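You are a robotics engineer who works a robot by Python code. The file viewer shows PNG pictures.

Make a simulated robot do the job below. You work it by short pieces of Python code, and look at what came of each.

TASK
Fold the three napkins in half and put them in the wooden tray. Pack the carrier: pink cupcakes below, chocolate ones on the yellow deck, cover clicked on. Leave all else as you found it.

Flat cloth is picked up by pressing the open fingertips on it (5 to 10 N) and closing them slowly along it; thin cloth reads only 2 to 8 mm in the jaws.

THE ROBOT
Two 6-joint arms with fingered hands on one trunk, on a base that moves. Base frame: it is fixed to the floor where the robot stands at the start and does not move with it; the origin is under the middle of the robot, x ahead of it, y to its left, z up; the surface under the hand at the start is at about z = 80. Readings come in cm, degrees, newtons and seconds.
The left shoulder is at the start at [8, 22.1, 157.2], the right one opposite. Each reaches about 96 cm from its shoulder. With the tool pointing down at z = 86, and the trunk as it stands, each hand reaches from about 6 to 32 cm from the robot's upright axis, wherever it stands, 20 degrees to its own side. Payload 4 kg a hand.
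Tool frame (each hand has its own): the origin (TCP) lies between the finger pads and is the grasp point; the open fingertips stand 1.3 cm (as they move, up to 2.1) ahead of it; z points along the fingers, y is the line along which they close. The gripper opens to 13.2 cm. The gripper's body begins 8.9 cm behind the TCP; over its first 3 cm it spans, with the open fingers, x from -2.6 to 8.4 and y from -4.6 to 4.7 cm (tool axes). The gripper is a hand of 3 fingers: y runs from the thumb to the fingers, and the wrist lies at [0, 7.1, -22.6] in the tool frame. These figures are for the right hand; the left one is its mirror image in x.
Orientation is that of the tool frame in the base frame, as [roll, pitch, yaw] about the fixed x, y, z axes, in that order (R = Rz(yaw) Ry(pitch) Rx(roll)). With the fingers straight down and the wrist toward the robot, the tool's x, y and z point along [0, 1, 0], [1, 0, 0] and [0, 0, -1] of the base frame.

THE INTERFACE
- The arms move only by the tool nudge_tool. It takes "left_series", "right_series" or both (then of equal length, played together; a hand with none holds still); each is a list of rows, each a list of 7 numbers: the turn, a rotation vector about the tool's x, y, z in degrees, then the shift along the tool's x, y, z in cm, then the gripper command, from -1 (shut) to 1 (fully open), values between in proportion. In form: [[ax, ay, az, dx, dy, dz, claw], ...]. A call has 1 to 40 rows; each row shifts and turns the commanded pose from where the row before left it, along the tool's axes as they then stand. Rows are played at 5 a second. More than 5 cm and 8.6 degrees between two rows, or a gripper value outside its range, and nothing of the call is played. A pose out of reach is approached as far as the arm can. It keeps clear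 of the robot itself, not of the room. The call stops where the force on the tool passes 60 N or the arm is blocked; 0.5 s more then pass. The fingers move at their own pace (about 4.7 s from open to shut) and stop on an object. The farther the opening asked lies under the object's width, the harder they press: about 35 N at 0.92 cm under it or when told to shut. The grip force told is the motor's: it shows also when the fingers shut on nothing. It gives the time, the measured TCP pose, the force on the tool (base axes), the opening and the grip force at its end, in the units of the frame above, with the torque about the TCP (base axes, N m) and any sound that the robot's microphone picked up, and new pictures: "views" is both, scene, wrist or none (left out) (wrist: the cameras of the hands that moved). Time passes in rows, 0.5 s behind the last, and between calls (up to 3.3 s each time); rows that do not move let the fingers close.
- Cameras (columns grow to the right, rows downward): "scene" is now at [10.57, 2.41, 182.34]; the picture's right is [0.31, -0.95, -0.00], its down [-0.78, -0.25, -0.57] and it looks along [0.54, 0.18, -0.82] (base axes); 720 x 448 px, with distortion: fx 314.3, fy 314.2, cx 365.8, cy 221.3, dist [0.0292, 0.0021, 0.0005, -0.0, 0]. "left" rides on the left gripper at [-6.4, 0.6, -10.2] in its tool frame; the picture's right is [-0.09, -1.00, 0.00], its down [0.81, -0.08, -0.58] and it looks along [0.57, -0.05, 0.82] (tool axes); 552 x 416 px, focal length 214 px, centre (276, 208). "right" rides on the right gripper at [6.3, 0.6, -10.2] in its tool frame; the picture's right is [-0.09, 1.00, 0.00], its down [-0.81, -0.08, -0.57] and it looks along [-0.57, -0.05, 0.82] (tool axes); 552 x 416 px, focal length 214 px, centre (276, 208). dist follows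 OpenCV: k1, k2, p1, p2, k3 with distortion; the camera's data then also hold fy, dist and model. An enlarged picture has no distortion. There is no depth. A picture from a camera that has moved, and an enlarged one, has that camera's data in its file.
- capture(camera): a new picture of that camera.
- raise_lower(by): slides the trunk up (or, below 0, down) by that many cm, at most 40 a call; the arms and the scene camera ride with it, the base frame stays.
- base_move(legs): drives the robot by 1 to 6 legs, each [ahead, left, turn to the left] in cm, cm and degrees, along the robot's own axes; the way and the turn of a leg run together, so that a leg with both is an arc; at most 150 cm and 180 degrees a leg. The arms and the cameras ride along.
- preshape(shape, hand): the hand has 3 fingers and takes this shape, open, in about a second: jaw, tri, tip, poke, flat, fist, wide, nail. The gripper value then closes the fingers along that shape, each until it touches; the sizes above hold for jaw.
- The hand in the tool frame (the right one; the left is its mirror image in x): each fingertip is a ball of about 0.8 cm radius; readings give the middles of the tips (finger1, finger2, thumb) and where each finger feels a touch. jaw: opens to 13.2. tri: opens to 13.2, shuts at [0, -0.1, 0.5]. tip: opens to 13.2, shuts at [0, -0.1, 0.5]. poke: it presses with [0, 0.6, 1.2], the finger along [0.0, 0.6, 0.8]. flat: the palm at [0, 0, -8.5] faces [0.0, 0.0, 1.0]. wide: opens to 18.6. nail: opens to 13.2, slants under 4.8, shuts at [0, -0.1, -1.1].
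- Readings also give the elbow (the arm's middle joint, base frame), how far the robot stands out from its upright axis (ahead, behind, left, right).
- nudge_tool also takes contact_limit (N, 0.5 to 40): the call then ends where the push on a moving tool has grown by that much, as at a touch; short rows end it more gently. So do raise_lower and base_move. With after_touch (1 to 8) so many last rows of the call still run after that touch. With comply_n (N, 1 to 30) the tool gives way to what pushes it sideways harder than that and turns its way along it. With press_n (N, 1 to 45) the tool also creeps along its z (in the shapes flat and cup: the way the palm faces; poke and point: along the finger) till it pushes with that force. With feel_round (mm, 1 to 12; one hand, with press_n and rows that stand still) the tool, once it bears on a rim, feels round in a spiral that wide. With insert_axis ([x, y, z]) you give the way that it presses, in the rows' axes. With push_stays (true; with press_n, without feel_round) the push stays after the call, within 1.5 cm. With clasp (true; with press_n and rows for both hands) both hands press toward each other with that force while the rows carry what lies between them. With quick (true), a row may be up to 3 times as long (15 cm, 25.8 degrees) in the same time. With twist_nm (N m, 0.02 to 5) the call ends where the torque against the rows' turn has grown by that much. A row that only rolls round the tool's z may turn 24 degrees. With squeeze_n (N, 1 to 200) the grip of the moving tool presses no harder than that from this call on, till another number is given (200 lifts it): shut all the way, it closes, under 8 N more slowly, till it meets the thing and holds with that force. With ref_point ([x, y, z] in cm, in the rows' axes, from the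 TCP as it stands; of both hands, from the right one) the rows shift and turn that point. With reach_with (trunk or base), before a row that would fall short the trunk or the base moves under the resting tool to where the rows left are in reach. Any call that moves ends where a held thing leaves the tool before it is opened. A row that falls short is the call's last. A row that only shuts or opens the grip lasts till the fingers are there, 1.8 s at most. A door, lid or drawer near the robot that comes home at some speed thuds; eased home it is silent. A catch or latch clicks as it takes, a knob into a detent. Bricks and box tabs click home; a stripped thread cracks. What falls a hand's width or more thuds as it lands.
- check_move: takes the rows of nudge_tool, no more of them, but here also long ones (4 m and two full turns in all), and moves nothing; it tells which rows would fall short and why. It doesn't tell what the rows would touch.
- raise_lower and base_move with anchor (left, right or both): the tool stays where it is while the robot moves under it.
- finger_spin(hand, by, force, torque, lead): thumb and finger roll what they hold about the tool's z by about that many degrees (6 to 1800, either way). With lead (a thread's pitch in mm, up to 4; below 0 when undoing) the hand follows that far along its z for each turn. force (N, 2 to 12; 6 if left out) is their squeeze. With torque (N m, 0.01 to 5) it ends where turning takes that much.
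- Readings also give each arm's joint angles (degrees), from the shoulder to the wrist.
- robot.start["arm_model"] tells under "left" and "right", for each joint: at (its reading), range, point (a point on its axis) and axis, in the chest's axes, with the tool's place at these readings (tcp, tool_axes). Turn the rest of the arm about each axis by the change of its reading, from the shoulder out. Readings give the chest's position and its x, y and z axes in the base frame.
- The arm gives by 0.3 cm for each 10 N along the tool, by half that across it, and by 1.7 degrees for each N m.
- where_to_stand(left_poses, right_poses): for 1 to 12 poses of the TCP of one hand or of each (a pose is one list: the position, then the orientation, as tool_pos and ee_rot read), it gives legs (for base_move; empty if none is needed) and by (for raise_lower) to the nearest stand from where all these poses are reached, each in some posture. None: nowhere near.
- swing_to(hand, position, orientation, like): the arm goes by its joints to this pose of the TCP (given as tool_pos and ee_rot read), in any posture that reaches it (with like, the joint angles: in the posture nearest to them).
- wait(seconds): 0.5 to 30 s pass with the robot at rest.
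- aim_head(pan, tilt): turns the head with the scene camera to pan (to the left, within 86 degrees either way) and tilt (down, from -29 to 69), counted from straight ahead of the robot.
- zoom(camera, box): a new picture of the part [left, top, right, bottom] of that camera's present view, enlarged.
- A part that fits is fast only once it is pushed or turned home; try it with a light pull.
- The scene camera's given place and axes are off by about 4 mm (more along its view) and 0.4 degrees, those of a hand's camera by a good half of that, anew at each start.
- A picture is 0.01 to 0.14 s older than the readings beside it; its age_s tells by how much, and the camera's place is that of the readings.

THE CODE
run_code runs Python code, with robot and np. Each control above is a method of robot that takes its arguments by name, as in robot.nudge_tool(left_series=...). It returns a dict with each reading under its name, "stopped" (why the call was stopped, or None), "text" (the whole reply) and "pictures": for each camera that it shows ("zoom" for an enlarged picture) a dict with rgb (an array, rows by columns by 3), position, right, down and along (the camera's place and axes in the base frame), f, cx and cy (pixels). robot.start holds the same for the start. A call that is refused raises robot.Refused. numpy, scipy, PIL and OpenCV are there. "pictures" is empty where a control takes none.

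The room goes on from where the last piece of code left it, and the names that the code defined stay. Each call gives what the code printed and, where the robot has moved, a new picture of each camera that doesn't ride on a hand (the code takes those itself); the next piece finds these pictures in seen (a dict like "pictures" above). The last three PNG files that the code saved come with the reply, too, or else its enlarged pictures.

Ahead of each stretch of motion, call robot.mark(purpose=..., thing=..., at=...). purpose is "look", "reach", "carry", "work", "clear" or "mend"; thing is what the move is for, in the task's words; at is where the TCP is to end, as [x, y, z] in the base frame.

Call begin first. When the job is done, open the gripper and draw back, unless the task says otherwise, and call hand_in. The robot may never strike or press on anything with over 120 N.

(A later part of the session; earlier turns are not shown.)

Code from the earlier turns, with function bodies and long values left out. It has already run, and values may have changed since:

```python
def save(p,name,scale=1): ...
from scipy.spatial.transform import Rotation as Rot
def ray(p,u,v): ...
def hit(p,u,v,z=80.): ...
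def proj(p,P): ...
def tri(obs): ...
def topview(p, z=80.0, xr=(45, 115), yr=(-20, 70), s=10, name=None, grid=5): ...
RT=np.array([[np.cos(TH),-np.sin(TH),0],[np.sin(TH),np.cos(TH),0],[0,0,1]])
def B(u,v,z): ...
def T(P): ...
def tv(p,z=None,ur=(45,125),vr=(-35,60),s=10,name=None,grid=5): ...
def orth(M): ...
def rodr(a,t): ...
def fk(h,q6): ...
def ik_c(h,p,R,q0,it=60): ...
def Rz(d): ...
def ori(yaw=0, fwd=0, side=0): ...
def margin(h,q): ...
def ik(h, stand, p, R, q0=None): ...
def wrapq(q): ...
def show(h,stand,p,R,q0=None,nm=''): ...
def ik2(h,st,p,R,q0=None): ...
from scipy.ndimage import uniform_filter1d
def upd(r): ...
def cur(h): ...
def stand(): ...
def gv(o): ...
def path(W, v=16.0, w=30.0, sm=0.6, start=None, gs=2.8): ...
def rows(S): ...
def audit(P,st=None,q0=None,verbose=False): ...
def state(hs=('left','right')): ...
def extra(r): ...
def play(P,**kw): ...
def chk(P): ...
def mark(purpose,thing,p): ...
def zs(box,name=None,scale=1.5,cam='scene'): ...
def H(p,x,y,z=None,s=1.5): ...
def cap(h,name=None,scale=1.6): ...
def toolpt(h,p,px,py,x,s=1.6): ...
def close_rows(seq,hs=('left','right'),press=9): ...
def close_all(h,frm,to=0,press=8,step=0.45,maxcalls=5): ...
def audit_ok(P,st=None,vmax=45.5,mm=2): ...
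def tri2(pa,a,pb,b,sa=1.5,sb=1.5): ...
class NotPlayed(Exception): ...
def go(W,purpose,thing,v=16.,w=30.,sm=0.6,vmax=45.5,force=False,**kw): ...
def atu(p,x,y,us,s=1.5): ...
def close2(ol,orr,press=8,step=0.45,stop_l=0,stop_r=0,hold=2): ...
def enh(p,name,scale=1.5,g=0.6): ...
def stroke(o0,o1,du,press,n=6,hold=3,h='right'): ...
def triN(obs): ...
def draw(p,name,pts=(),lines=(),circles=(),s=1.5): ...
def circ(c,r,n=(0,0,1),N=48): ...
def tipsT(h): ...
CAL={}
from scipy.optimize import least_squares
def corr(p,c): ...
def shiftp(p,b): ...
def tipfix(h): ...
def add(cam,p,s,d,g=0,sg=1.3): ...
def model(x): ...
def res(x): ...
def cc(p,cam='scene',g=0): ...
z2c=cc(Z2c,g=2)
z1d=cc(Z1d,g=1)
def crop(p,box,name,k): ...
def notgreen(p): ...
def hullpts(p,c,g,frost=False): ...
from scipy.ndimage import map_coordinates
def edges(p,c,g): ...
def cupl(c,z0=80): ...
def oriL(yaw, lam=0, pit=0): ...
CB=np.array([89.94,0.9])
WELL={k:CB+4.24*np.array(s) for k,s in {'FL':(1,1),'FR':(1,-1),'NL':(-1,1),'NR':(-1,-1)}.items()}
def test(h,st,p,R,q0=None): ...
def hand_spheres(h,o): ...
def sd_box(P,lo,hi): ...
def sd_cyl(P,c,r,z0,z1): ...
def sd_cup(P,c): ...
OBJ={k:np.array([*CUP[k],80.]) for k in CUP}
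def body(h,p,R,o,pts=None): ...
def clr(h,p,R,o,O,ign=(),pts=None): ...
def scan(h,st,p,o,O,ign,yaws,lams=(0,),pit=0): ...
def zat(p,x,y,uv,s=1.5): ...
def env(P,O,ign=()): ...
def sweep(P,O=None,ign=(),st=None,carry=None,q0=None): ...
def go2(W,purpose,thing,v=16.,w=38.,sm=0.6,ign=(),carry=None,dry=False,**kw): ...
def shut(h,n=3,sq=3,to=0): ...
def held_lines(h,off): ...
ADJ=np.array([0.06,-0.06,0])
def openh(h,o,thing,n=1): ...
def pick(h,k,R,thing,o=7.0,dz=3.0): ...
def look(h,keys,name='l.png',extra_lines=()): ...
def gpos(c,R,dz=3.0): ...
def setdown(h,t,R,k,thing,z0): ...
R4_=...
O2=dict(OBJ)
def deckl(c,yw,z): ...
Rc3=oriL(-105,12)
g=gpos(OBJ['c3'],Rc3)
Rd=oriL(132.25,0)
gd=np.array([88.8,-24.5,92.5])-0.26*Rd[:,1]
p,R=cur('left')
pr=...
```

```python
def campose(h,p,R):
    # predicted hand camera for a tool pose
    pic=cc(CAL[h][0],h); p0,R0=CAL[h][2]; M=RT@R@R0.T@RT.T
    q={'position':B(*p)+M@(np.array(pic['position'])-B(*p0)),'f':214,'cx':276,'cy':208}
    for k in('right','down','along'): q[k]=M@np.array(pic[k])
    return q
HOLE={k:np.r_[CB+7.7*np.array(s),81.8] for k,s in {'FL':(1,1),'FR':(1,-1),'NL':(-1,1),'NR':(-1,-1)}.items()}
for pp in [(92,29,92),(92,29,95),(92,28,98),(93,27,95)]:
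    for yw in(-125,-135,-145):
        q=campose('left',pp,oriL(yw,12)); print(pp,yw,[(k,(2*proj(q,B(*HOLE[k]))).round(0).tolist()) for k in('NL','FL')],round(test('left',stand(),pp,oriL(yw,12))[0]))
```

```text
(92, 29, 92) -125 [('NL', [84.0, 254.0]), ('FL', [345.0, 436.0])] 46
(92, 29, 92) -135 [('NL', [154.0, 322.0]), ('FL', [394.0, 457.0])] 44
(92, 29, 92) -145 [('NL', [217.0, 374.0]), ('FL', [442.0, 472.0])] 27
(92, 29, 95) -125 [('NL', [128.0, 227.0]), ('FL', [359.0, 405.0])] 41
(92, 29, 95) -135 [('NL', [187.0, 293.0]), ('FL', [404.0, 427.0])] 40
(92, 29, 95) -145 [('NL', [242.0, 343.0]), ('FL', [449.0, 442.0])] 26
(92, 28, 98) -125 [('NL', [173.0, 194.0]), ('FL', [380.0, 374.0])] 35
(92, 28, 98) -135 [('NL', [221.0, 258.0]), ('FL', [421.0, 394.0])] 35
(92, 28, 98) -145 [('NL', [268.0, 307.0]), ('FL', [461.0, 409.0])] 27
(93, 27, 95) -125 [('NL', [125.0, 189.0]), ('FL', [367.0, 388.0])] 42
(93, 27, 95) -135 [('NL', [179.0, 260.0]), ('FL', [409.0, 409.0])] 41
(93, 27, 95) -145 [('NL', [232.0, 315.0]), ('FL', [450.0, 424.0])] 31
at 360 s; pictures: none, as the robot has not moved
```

```python
gd=np.array([88.8,-24.5,92.5])-0.39*Rd[:,1]
try:
    g=pick('left','c3',Rc3,'chocolate cupcake',o=6.8)
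    r=go2({'left':[(g+[-0.8,0.3,4],Rc3,0,9),((93,28,93.5),oriL(-122,12),0)],
           'right':[(gd+[0,0,2.5],Rd,3.5),(gd,Rd,3.3)]},'carry','chocolate cupcake',v=14,ign=('c3','post'),carry=('left',))
    del OBJ['c3']
    pr=cc(cap('right'),'right'); draw(pr,'r0.png',lines=deckl((88.8,-24.5),-2.75,89.2),s=2); RD0=pr
    mark('reach','yellow deck',gd)
    r=shut('right',n=2,sq=18)
    pr=cc(cap('right'),'right'); draw(pr,'r.png',lines=deckl((88.8,-24.5),-2.75,89.2),s=2); RD1=pr
    pl=cc(cap('left'),'left'); draw(pl,'l.png',lines=[circ(HOLE[k],0.75) for k in HOLE],s=2)
except NotPlayed: print('not played')
```

```text
left margin 36 {'base': (0.8, 7), 'p3': (1.3, 7), 'table': (1.5, 7), 'cover': (2.4, 2)} [-24.   1.  68. -44. -72. -61.]
arms apart 17.9 at row 0
  > left joints allow a turn about the tool's z of: [70.0, -260.0]
left miss [ 0.02 -0.04  0.01] deg 0.2
left T [95.74 15.47 83.01] z [ 0.2  -0.05 -0.98] y [-0.26 -0.97 -0.  ] open 6.72 gf 0.1 F [ 0.3 -0.7 -0.3] q [-25.   1.  69. -44. -72. -61.]
stand [ 49.53   2.32   0.2  157.87] t 362.6 stopped None
  > left_mean force: [0.62, -0.48, -0.2]
  > left_touch: [[-0.91, 2.35, 0.41], [0.94, 2.65, 0.46], [-0.03, -2.53, 0.24]]
  > right_mean force: [-0.19, -0.22, 0.16]
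  > left joints allow a turn about the tool's z of: [70.0, -260.0]
left T [95.73 15.46 83.02] z [ 0.2  -0.05 -0.98] y [-0.26 -0.97 -0.  ] open 4.78 gf 3.5 F [ 0.4 -0.7  0.1] q [-25.   1.  69. -44. -72. -61.]
stand [ 49.53   2.33   0.2  157.87] t 364.4 stopped None
[[-1.19, 2.94, 0.48], [1.24, 3.09, 0.54], [0.0, -3.34, 0.45]]
left margin 39 {'base': (1.3, 0), 'table': (1.5, 0), 'p3': (1.8, 0), '*cover': (1.8, 0)} [   0.  -15.  102.  -32.  -60. -108.]
right margin 37 {'deck': (2.0, 11)} [  -0.  -16.  103.  -33.  -62. -122.]
arms apart 18.8 at row 3
  > left_touch: [[-0.92, 2.21, 0.48], [0.92, 2.51, 0.54], [-0.02, -2.5, 0.26]]
  > left joints allow a turn about the tool's z of: [40.0, -90.0]
  > right joints allow a turn about the tool's z of: [80.0, -30.0]
left miss [-0.05  0.05 -0.07] deg 0.5
right miss [ 0.01  0.07 -0.01] deg 0.2
left T [92.95 28.05 93.43] z [ 0.18 -0.12 -0.98] y [-0.53 -0.85  0.01] open 4.65 gf 2.8 F [ 0.2 -1.5 -0.7] q [   0.  -15.  103.  -32.  -60. -108.]
right T [ 89.07 -24.71  92.49] z [ 0. -0. -1.] y [-0.67  0.74 -0.  ] open 3.2 gf 0.0 F [-0.6 -0.2 -0.1] q [  -1.  -17.  103.  -33.  -62. -122.]
stand [ 49.48   2.36   0.2  157.87] t 367.1 stopped None
  > left_mean force: [0.7, -0.99, -0.89]
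  > left_touch: [[-0.92, 2.18, 0.4], [0.94, 2.49, 0.46], [0.01, -2.46, 0.33]]
  > right_mean force: [-0.22, -0.05, 0.38]
  > right_touch: [[0.67, 0.81, 0.45], [-0.64, 0.88, 0.49], [0.03, -0.63, 0.38]]
  > right joints allow a turn about the tool's z of: [80.0, -30.0]
right T [ 89.08 -24.74  92.43] z [-0. -0. -1.] y [-0.67  0.74 -0.  ] open 0.8 gf 18.4 F [-0.1  0.   0.3] q [  -1.  -17.  103.  -33.  -62. -122.]
stand [ 49.52   2.34   0.2  157.86] t 368.7 stopped None
[[1.21, 1.21, 0.49], [-1.23, 1.11, 0.57], [-0.06, -1.18, 0.39]]
at 369 s; pictures: scene, r0.png, r.png, l.png
```

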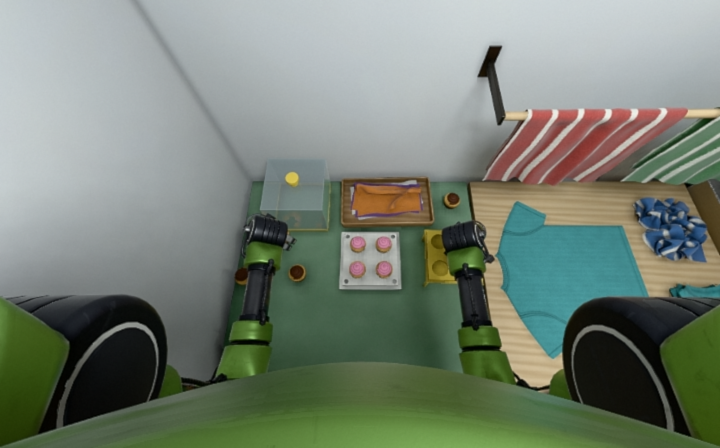

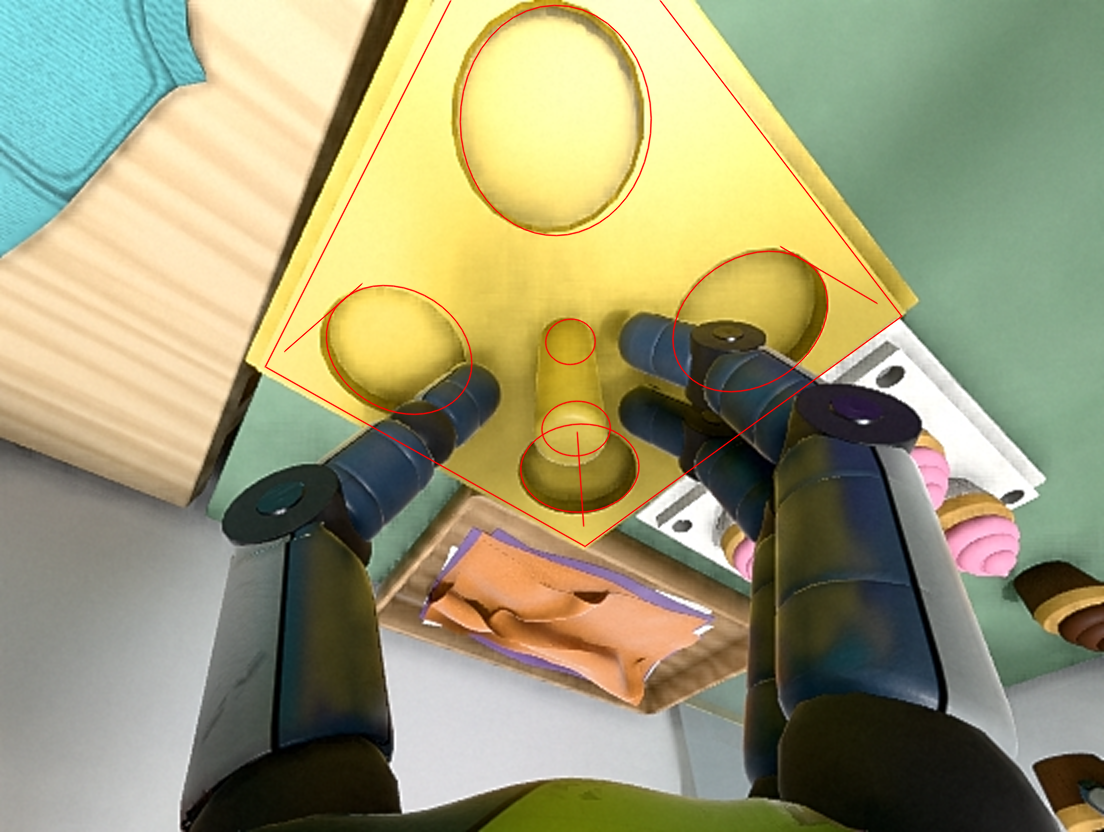

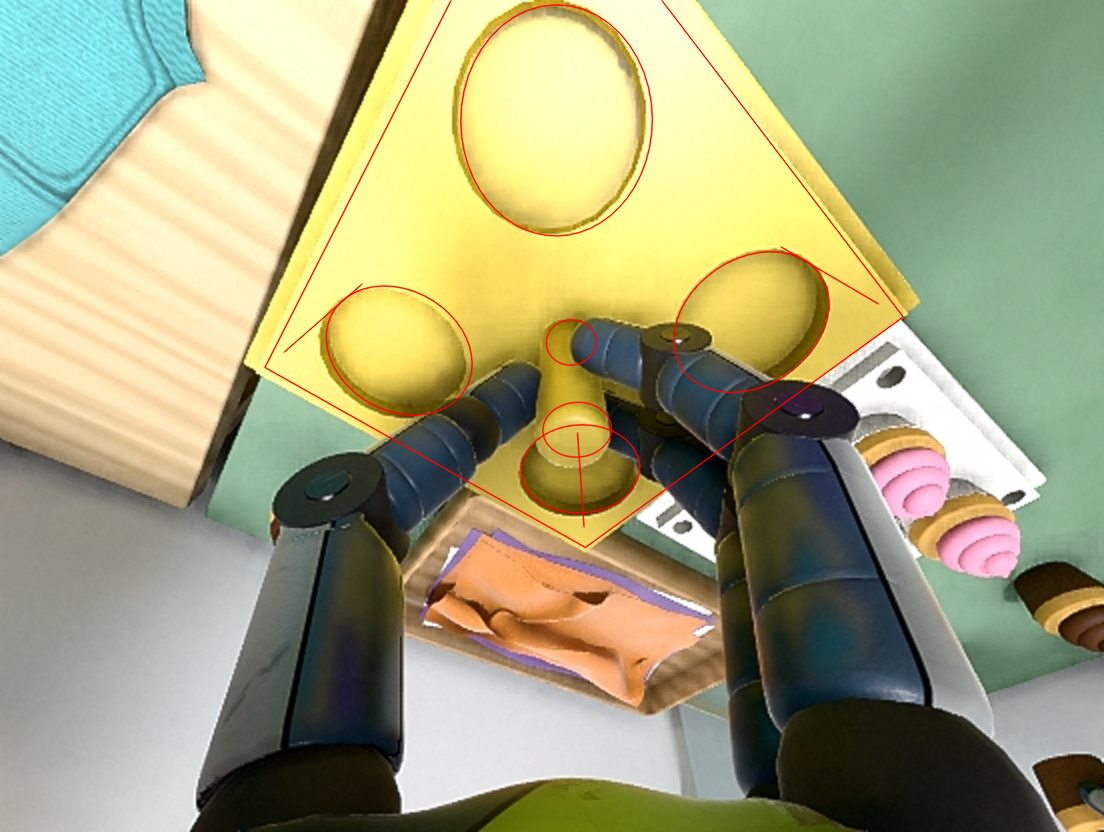

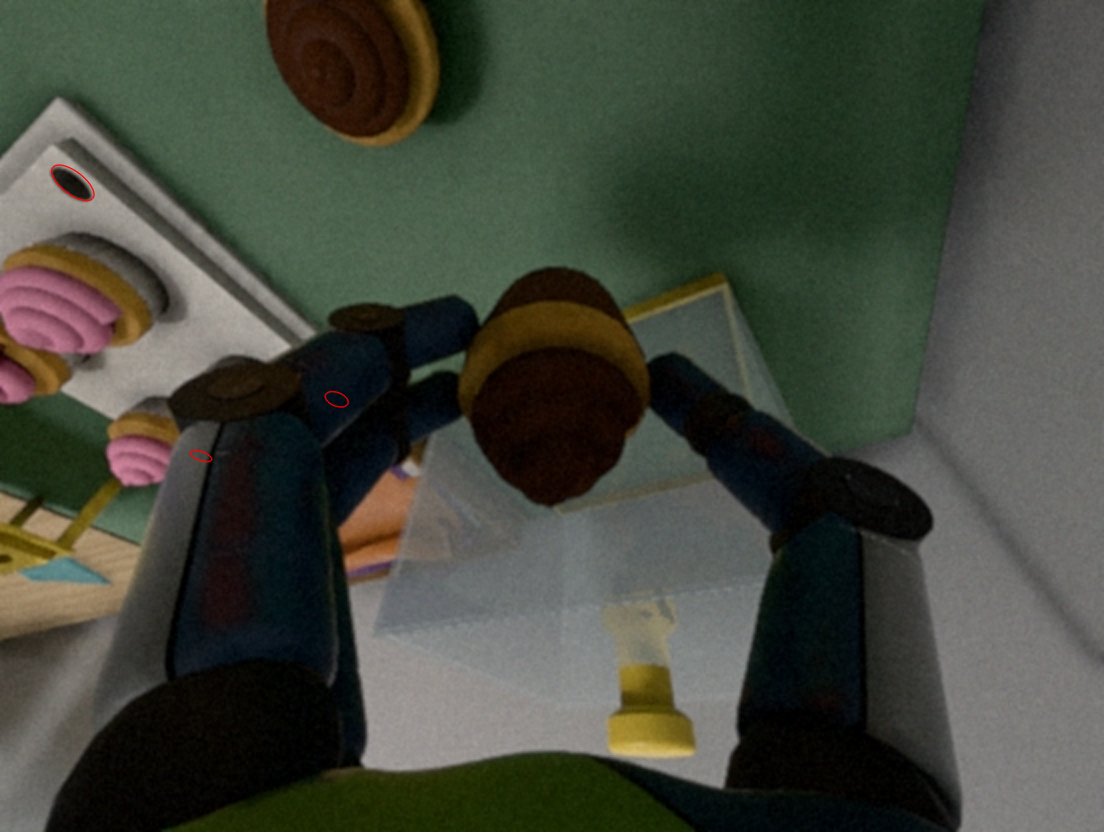

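```python
ZD=cc(zs([335,222,455,297])); draw(ZD,'z.png',lines=[circ(HOLE[k],0.75) for k in HOLE]+deckl((88.85,-24.53),-2.75,89.2),s=1.5)
def fitline(p,P0,P1,w=0.35,ch=None,n=40,sign=0):
    # strongest edge across the 3D segment (table axes, horizontal); returns offsets along the segment
    P0=np.array(P0,float);P1=np.array(P1,float); d=(P1-P0)/np.linalg.norm(P1-P0); nn=np.array([-d[1],d[0],0])
    im=p['rgb'].astype(np.float32); im=im.mean(2) if ch is None else im@np.array(ch,np.float32)
    s=np.arange(-w,w,0.01); out=[]
    for t in np.linspace(0,1,n):
        Q=proj(p,(P0+t*(P1-P0)+np.outer(s,nn))@RT.T); y=map_coordinates(im,[Q[:,1]-0.5,Q[:,0]-0.5],order=1)
        gr=np.gradient(uniform_filter1d(y,7)); gr=np.abs(gr) if sign==0 else gr*sign; k=gr.argmax(); m=(gr>0.6*gr[k])&(np.abs(np.arange(len(s))-k)<12)
        out.append((t*np.linalg.norm(P1-P0),(s[m]*gr[m]).sum()/gr[m].sum()))
    out=np.array(out); keep=np.ones(len(out),bool)
    for _ in range(3):
        c=np.polyfit(out[keep,0],out[keep,1],1); e=out[:,1]-np.polyval(c,out[:,0]); keep=np.abs(e)<max(0.02,2.5*np.median(np.abs(e)))
    return round(np.degrees(np.arctan2(d[1],d[0])+np.arctan(c[0])),2),round(np.polyval(c,out[:,0].mean()),3),round(e[keep].std(),3),int(keep.sum())
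print('base left',fitline(ZD,(81.5,9.8,81.8),(98.3,9.8,81.8)),'right',fitline(ZD,(81.5,-8.0,81.8),(98.3,-8.0,81.8)))
print('base far',fitline(ZD,(98.85,9.3,81.8),(98.85,-7.5,81.8)),'near',fitline(ZD,(81.05,9.3,81.8),(81.05,-7.5,81.8)))
f=lambda a,b,z: np.array([88.85,-24.53,0])+Rz(-2.75)@np.array([a,b,0])+[0,0,z]
print('deck left',fitline(ZD,f(-7,8.5,88.15),f(6,8.5,88.15),ch=(1,0,-1)))
for nm,p in(('z2c',z2c),('z1d',z1d)):
    print(nm,'deck far',fitline(p,f(8.5,8,88.3),f(8.5,-8,88.3),ch=(1,0,-1)),'near',fitline(p,f(-8.5,4,88.15),f(-8.5,-8,88.15),ch=(1,0,-1)),'right',fitline(p,f(-7,-8.5,88.3),f(7,-8.5,88.3),ch=(1,0,-1)))
print('z2c base',fitline(z2c,(98.85,9.3,81.8),(98.85,-7.5,81.8)),fitline(z2c,(81.05,9.3,81.8),(81.05,-5.5,81.8)))
```

```text
base left (np.float64(-0.01), np.float64(0.004), np.float64(0.004), 40) right (np.float64(-0.02), np.float64(-0.028), np.float64(0.004), 40)
base far (np.float64(-90.03), np.float64(0.022), np.float64(0.005), 40) near (np.float64(-90.0), np.float64(-0.019), np.float64(0.003), 40)
deck left (np.float64(-2.51), np.float64(0.015), np.float64(0.008), 37)
z2c deck far (np.float64(-92.53), np.float64(-0.105), np.float64(0.007), 38) near (np.float64(-92.52), np.float64(-0.122), np.float64(0.007), 34) right (np.float64(-2.34), np.float64(0.002), np.float64(0.006), 40)
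z1d deck far (np.float64(-92.56), np.float64(-0.012), np.float64(0.023), 36) near (np.float64(-92.55), np.float64(-0.22), np.float64(0.014), 36) right (np.float64(-2.39), np.float64(0.005), np.float64(0.006), 39)
z2c base (np.float64(-89.95), np.float64(0.043), np.float64(0.006), 40) (np.float64(-90.03), np.float64(0.014), np.float64(0.007), 40)
at 369 s; pictures: z.png
```

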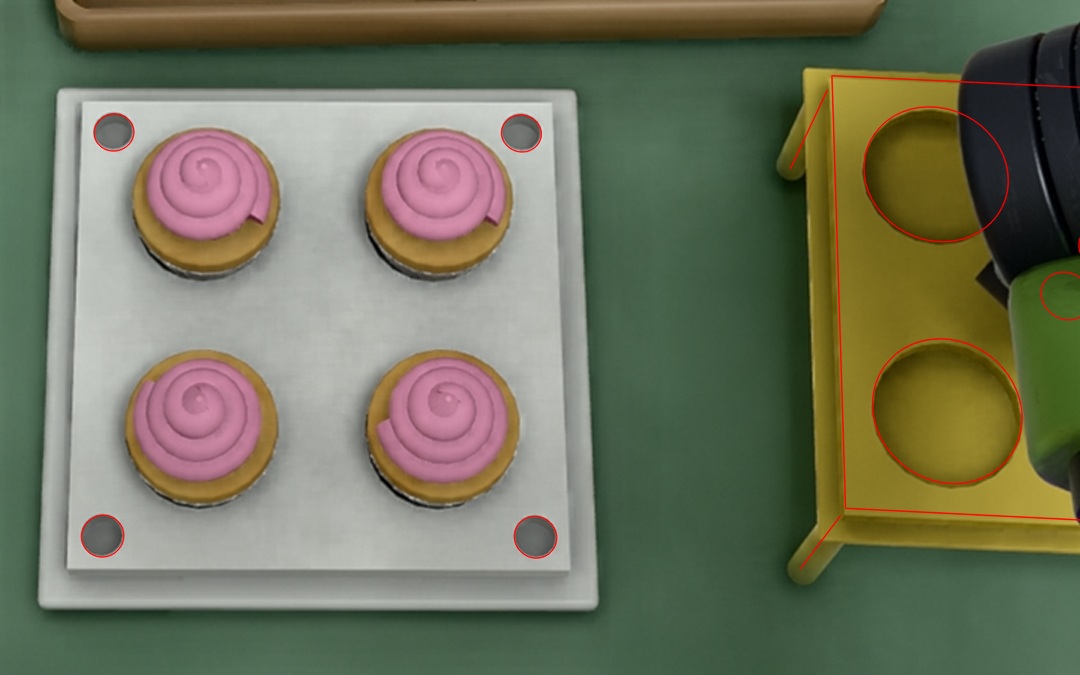

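```python
p0,R0=cur('right'); Rd2=Rz(2.5)@R0
post0=p0+0.25*R0[:,1]; td=post0+[1.20,25.42,0]-0.25*Rd2[:,1]
DOFF=R0.T@(np.array([88.74,-24.52,80.])-p0); RDK=R0.T@Rz(-2.5)
print(td)
r=go2({'right':[(p0+[0,0,1.5],R0,0,4),(p0+[0.2,1.5,9.4],R0,0,11),(td+[0,-0.6,9.4],Rd2,0),(td+[0,0,7.5],Rd2,0,7),(td+[0,0,2.6],Rd2,0,6)]},'carry','yellow deck',v=13,ign=('deck','post'))
def legl(h='right'):
    p,R=cur(h); c=p+R@DOFF; M=R@RDK; L=[]
    for a in(-7.7,7.7):
        for b in(-7.7,7.7): L+=[np.array([c+M@[a,b,0],c+M@[a,b,8]]),circ(c+M@[a,b,0.3],0.6)]
    return L,c,M
L,c,M=legl(); print(c,Rot.from_matrix(M).as_rotvec(degrees=True).round(2))
pr=cc(cap('right'),'right'); draw(pr,'r.png',lines=deckl(c[:2]+[0.17,-0.03],np.degrees(np.arctan2(M[1,0],M[0,0])),c[2]+9.2),s=2); RD2=pr
ZD2=cc(zs([325,225,415,305])); draw(ZD2,'z.png',lines=[circ(HOLE[k],0.75) for k in HOLE]+L)
LD2=cc(zs([0,50,110,135],cam='left'),'left'); draw(LD2,'l.png',lines=[circ(HOLE[k],0.75) for k in HOLE]+L);
```

```text
[90.29  0.69 92.43]
right margin 18 {} [-42.  -0.  92. -40. -90. -93.]
arms apart 5.9 at row 24
  > left_touch: [[-0.94, 2.17, 0.44], [0.99, 2.49, 0.57], [-0.02, -2.51, 0.33]]
  > right_touch: [[0.71, 0.87, 0.49], [-0.66, 0.8, 0.53], [0.1, -0.63, 0.45]]
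  > right joints allow a turn about the tool's z of: [40.0, -70.0]
right miss [-0.13 -0.02  0.13] deg 0.6
right T [90.16  0.67 95.16] z [ 0.  0. -1.] y [-0.71  0.7   0.  ] open 0.8 gf 18.4 F [-0.1 -0.4 -1.9] q [-42.  -1.  93. -40. -90. -93.]
stand [ 49.55   2.43   0.2  157.87] t 374.0 stopped None
[89.84  0.94 82.73] [ 0.28 -0.14  0.5 ]
at 374 s; pictures: scene, r.png, z.png, l.png
```

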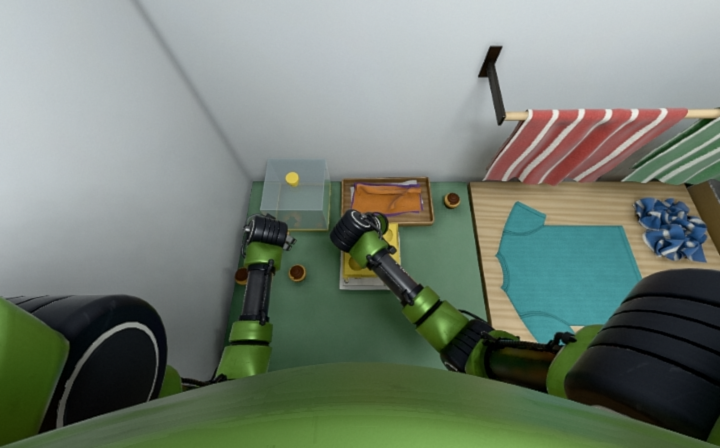

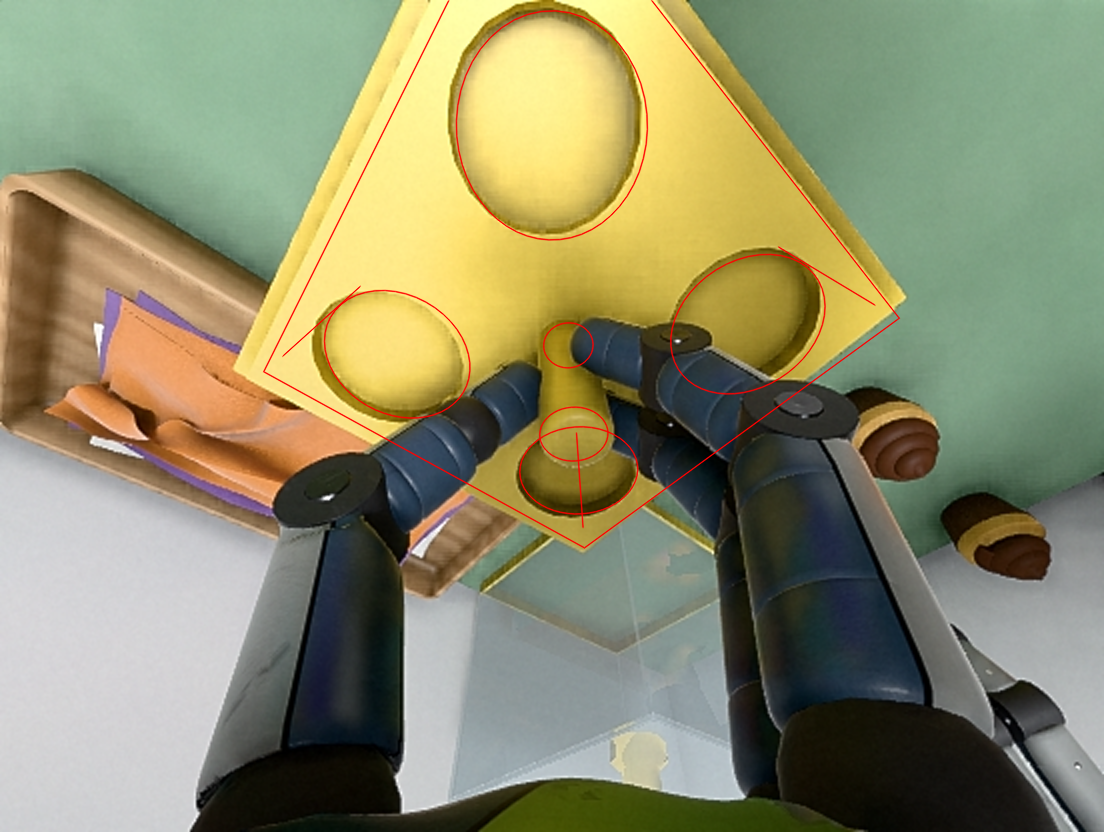

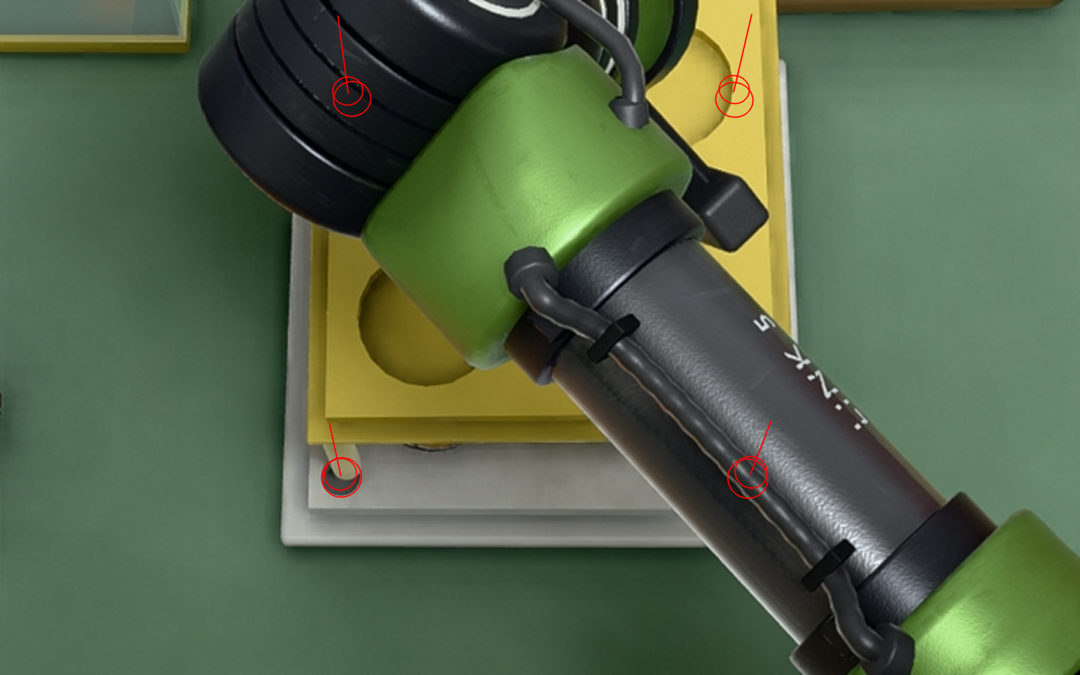

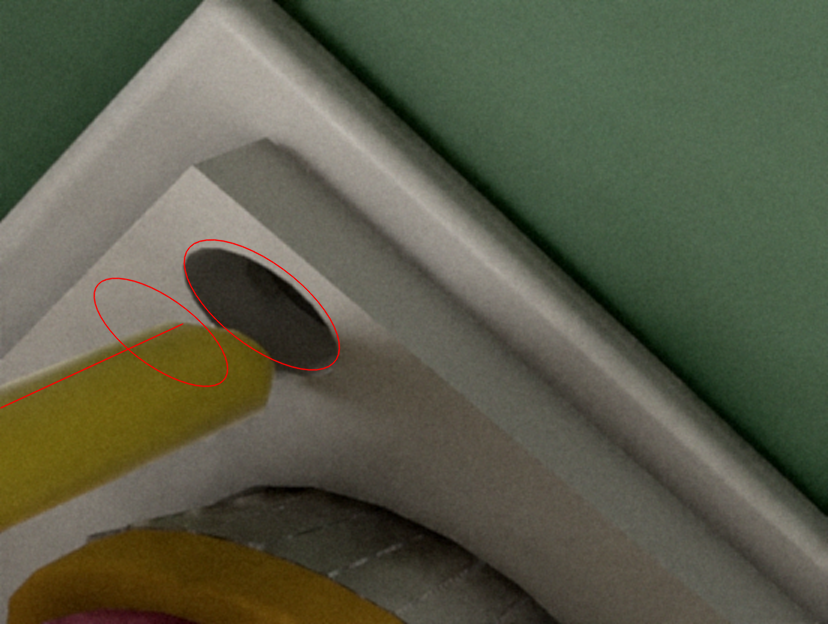

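```python
a=crop(RD1,(100,0,480,290),'a.png',3); b=crop(RD2,(100,0,480,290),'b.png',3)
ZD3=cc(zs([342,255,392,295]),'scene'); save(ZD3,'c.png',1.5)
```

```text
at 374 s; pictures: a.png, b.png, c.png
```

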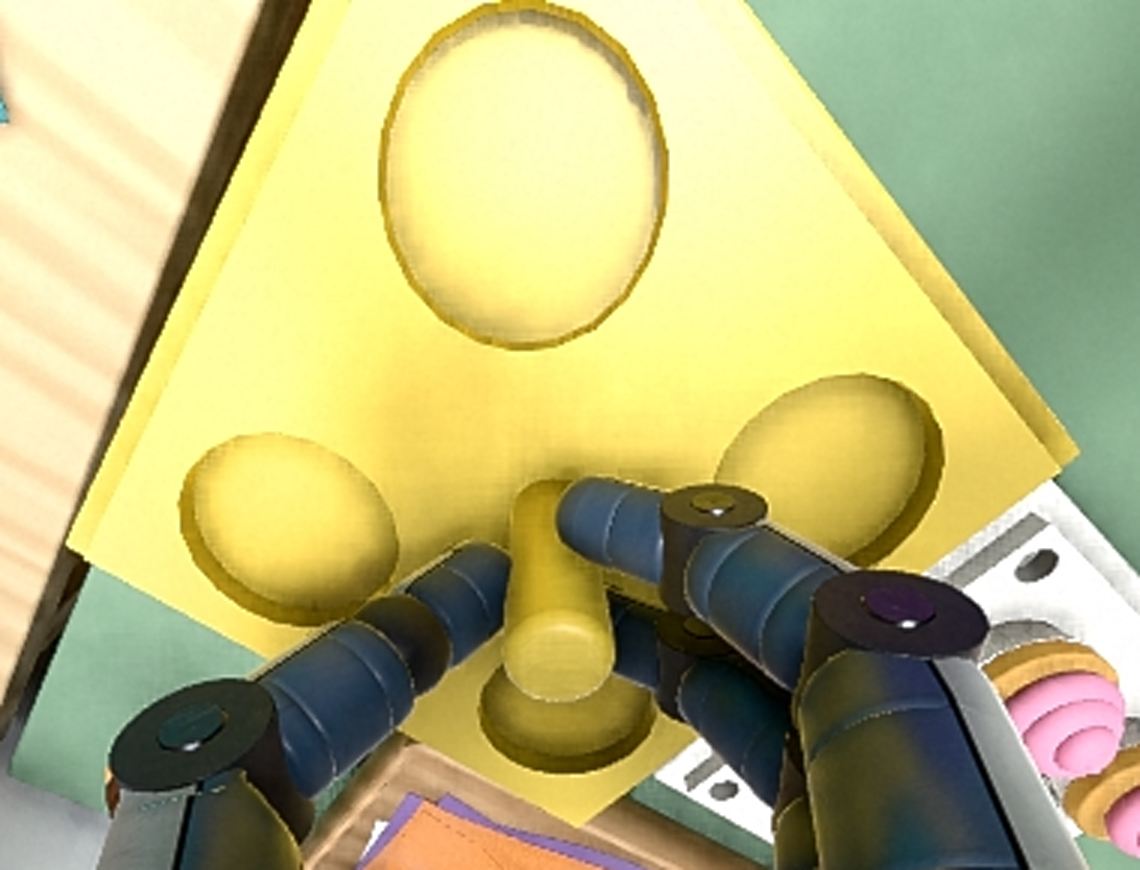

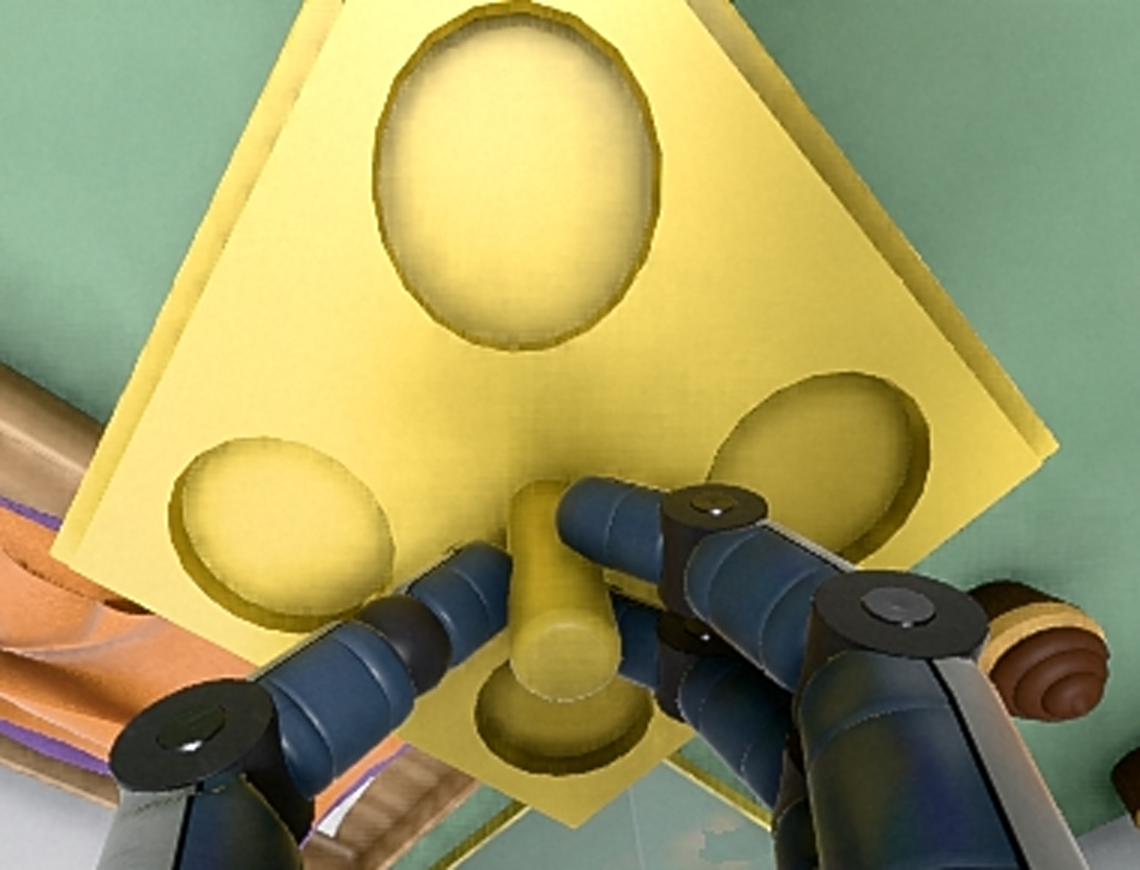

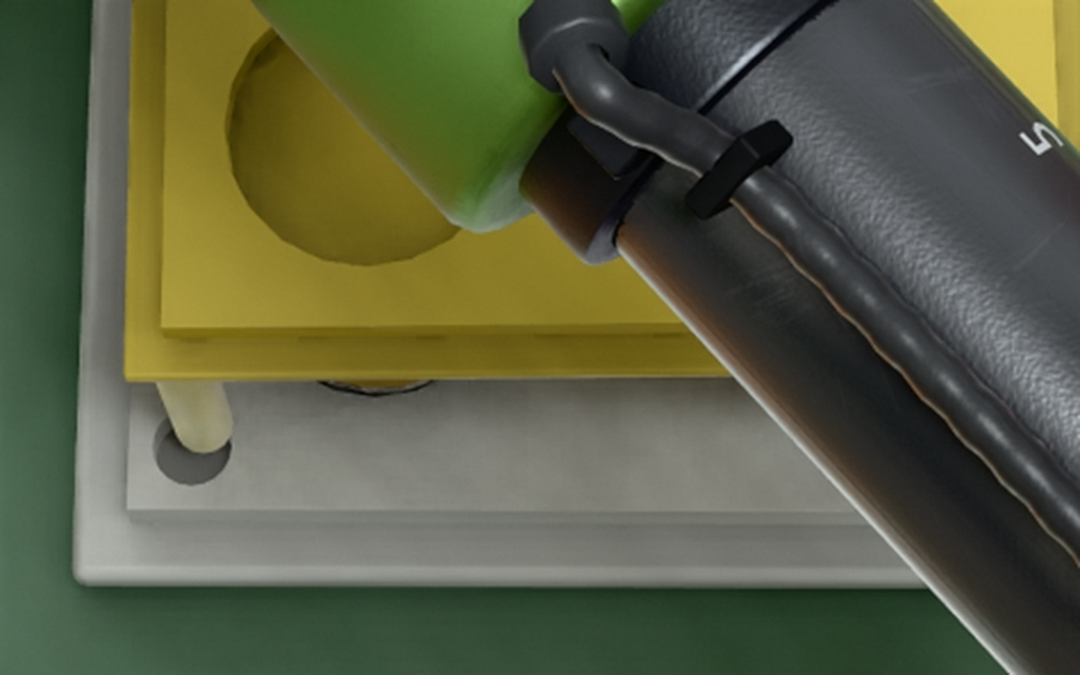

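```python
feat=[((68,547),(52,554),8.35),((1079,453),(1058,447),8.35),((1060,470),(1043,462),9.2),((582,827),(574,829),9.2),
      ((523.5,174),(517.5,175.5),9.2),((289,529),(281,534),9.2),((567,722),(563,723),9.2),((830,472),(819,469),9.2),((558,660),(565,660),14.2)]
c0=np.array([88.91,-24.555,80.]); M0=Rz(-2.5)
PD=[M0.T@(H(a,*q0,z=80+zz,s=1)-c0) for q0,q1,zz in feat]; print(np.round(PD,2))
def deckfit(pic,pts,x0):
    def res(x):
        M=Rot.from_rotvec(np.radians(x[3:])).as_matrix(); return np.concatenate([proj(pic,B(*(x[:3]+M@P)))-q for P,q in zip(PD,pts)])
    S=least_squares(res,x0); print(S.x.round(2),S.fun.round(1)); return S.x
xd=deckfit(b,[f_[1] for f_ in feat],[90,0.9,82.7,0,0,0])
Md=Rot.from_rotvec(np.radians(xd[3:])).as_matrix()
for k,s in {'FL':(1,1),'FR':(1,-1),'NL':(-1,1),'NR':(-1,-1)}.items(): print(k,(xd[:3]+Md@[7.7*s[0],7.7*s[1],0]-[0.17,-0.035,0]-HOLE[k]).round(2))
print('tri NL tip',triN([(LD2,232,366-4,1.5),(ZD3,206,429,1.5)]),'hole',triN([(LD2,262,309-4,1.5),(ZD3,192,449,1.5)]),HOLE['NL'])
print('near edge',fitline(ZD3,(81.6,9,90.7),(81.6,0,90.7),ch=(1,0,-1)))
```

```text
[[ 8.75 -8.51  8.35]
 [-8.63  8.56  8.35]
 [-7.96  7.85  9.2 ]
 [ 7.84  8.16  9.2 ]
 [-4.56 -4.55  9.2 ]
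 [ 4.16 -4.45  9.2 ]
 [ 4.61  4.61  9.2 ]
 [-4.72  4.04  9.2 ]
 [ 0.19  0.18 14.2 ]]
[90.34  0.59 82.73 -1.18 -1.79  0.35] [-1.1  1.7  0.1  0.5 -1.7  2.1  4.  -1.3  0.5 -1.   0.2 -0.5 -0.2 -0.3  1.7 -0.1 -2.  -0.9]
FL [ 0.19 -0.22  1.01]
FR [ 0.27 -0.22  1.33]
NL [ 0.19 -0.32  0.53]
NR [ 0.28 -0.32  0.85]
tri NL tip (array([82.47,  8.3 , 82.49]), array([0.05, 0.05])) hole (array([82.22,  8.61, 81.79]), array([0.01, 0.01])) [82.24  8.6  81.8 ]
near edge (np.float64(-89.33), np.float64(-0.245), np.float64(0.007), 35)
at 374 s; pictures: none, as the robot has not moved
```

```python
p,R=cur('right'); DOFF=R.T@(xd[:3]-[0.17,-0.035,0]-p); RDK=R.T@Md
Rn=Md.T@R; pn=np.r_[CB,82.2]-Rn@DOFF; print(pn)
r=go2({'right':[(pn,Rn,0,2)]},'carry','yellow deck',v=2,w=6,sm=0.3,ign=('deck','post'))
L,c,M=legl(); print(c,Rot.from_matrix(M).as_rotvec(degrees=True).round(2))
RD3=cc(cap('right'),'right'); b=crop(RD3,(100,0,480,290),'b.png',3)
ZD3=cc(zs([342,255,392,295]),'scene'); draw(ZD3,'z.png',lines=[circ(HOLE[k],0.75) for k in HOLE]+L)
LD2=cc(zs([0,50,110,135],cam='left'),'left'); draw(LD2,'l.png',lines=[circ(HOLE[k],0.75) for k in HOLE]+L);
```

```text
[90.31  0.69 94.62]
right margin 26 {} [-41.  -0.  91. -38. -89. -94.]
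arms apart 6.2 at row 0
  > left_touch: [[-0.88, 2.23, 0.35], [0.84, 2.5, 0.47], [-0.04, -2.56, 0.29]]
  > right_touch: [[0.68, 0.72, 0.58], [-0.71, 0.82, 0.53], [0.08, -0.55, 0.37]]
  > right joints allow a turn about the tool's z of: [40.0, -70.0]
right miss [ 0.03  0.02 -0.  ] deg 0.2
right T [90.34  0.71 94.62] z [-0.03  0.02 -1.  ] y [-0.7   0.71  0.04] open 0.8 gf 17.7 F [-0.6 -0.  -1.4] q [-41.  -0.  92. -38. -89. -94.]
stand [ 49.55   2.44   0.2  157.87] t 375.4 stopped None
[89.97  0.9  82.2 ] [-0.12 -0.02 -0.15]
at 375 s; pictures: scene, b.png, z.png, l.png
```

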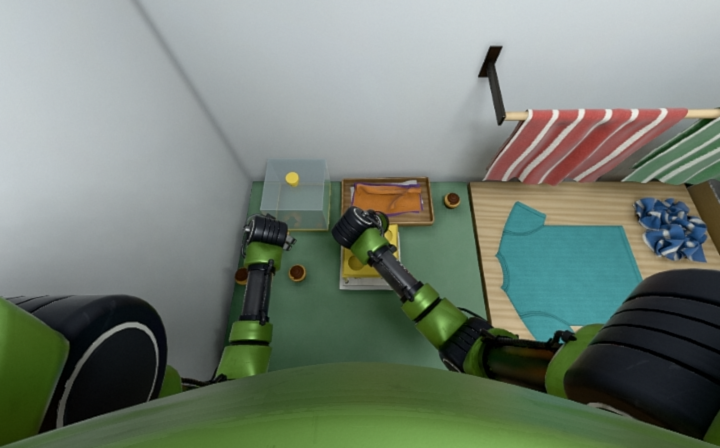

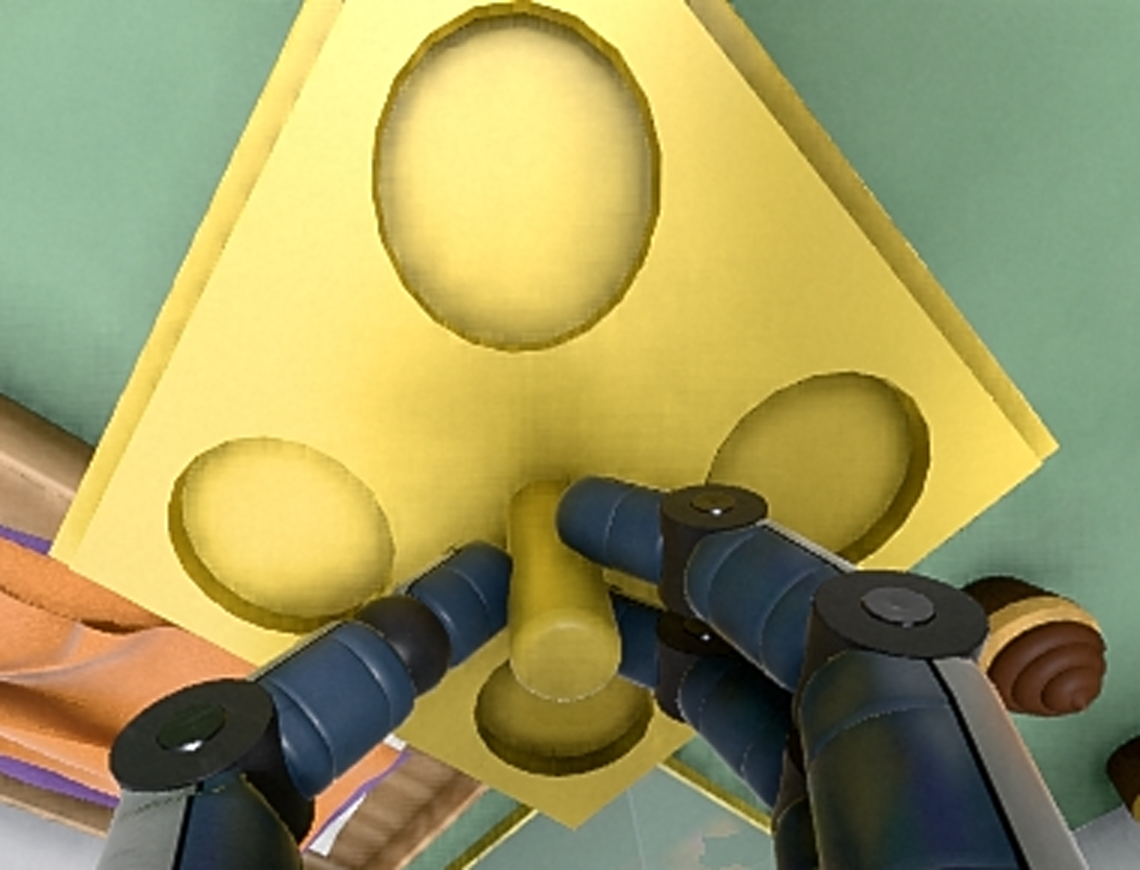

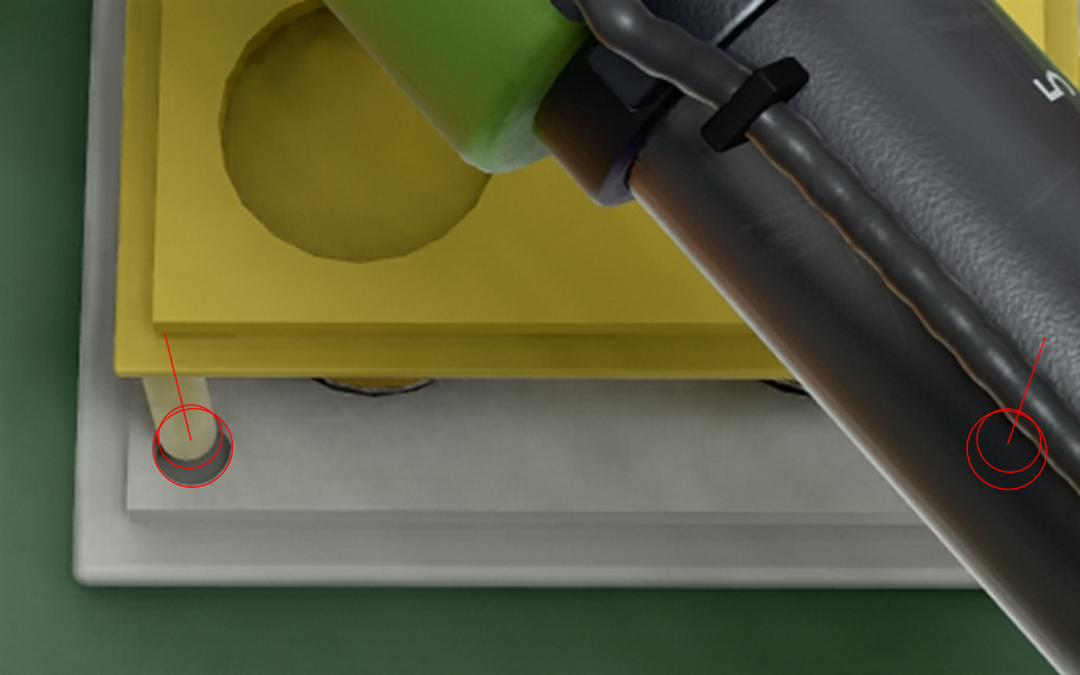

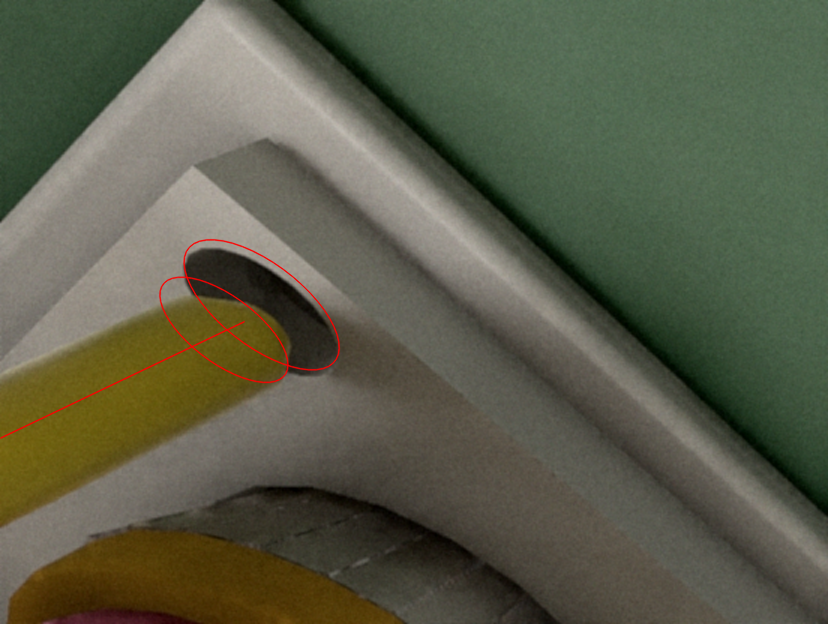

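```python
p,R=cur('right')
r=go2({'right':[(p+[-0.11,-0.03,-0.2],R,0,1),(p+[-0.11,-0.03,-1.65],R,0,1.2)]},'carry','yellow deck',v=1.2,sm=0.2,ign=('deck','post'),contact_limit=4)
print(r['text'][:200]); L,c,M=legl(); print(c)
ZD3=cc(zs([342,255,392,295]),'scene'); draw(ZD3,'z.png')
LD2=cc(zs([0,50,110,135],cam='left'),'left'); draw(LD2,'l.png');
```

```text
right margin 26 {} [-41.   0.  88. -38. -87. -92.]
arms apart 6.4 at row 9
  > left_touch: [[-0.96, 2.1, 0.36], [0.95, 2.5, 0.51], [0.05, -2.53, 0.22]]
  > right_touch: [[0.65, 0.83, 0.5], [-0.63, 0.87, 0.47], [0.03, -0.61, 0.4]]
  > right joints allow a turn about the tool's z of: [50.0, -70.0]
right miss [-0.   -0.02  0.19] deg 0.1
right T [90.23  0.66 93.16] z [-0.03  0.02 -1.  ] y [-0.7   0.71  0.04] open 0.8 gf 17.9 F [-0.4  0.3  1.6] q [-41.  -0.  89. -38. -87. -92.]
stand [ 49.53   2.43   0.2  157.87] t 377.5 stopped None
time: 377.5
left_tool_pos: [79.64, 55.57, 93.44]
left_ee_rot: [179.6, -12.2, -13.5]
left_force: [0.5, -0.9, -0.9]
left_ft_torque: [0.14, 0.01, 0.06]
left_opening: 4.65
left_gripper_force: 2.8
left_sha
[89.88  0.86 80.74]
at 377 s; pictures: scene, z.png, l.png
```

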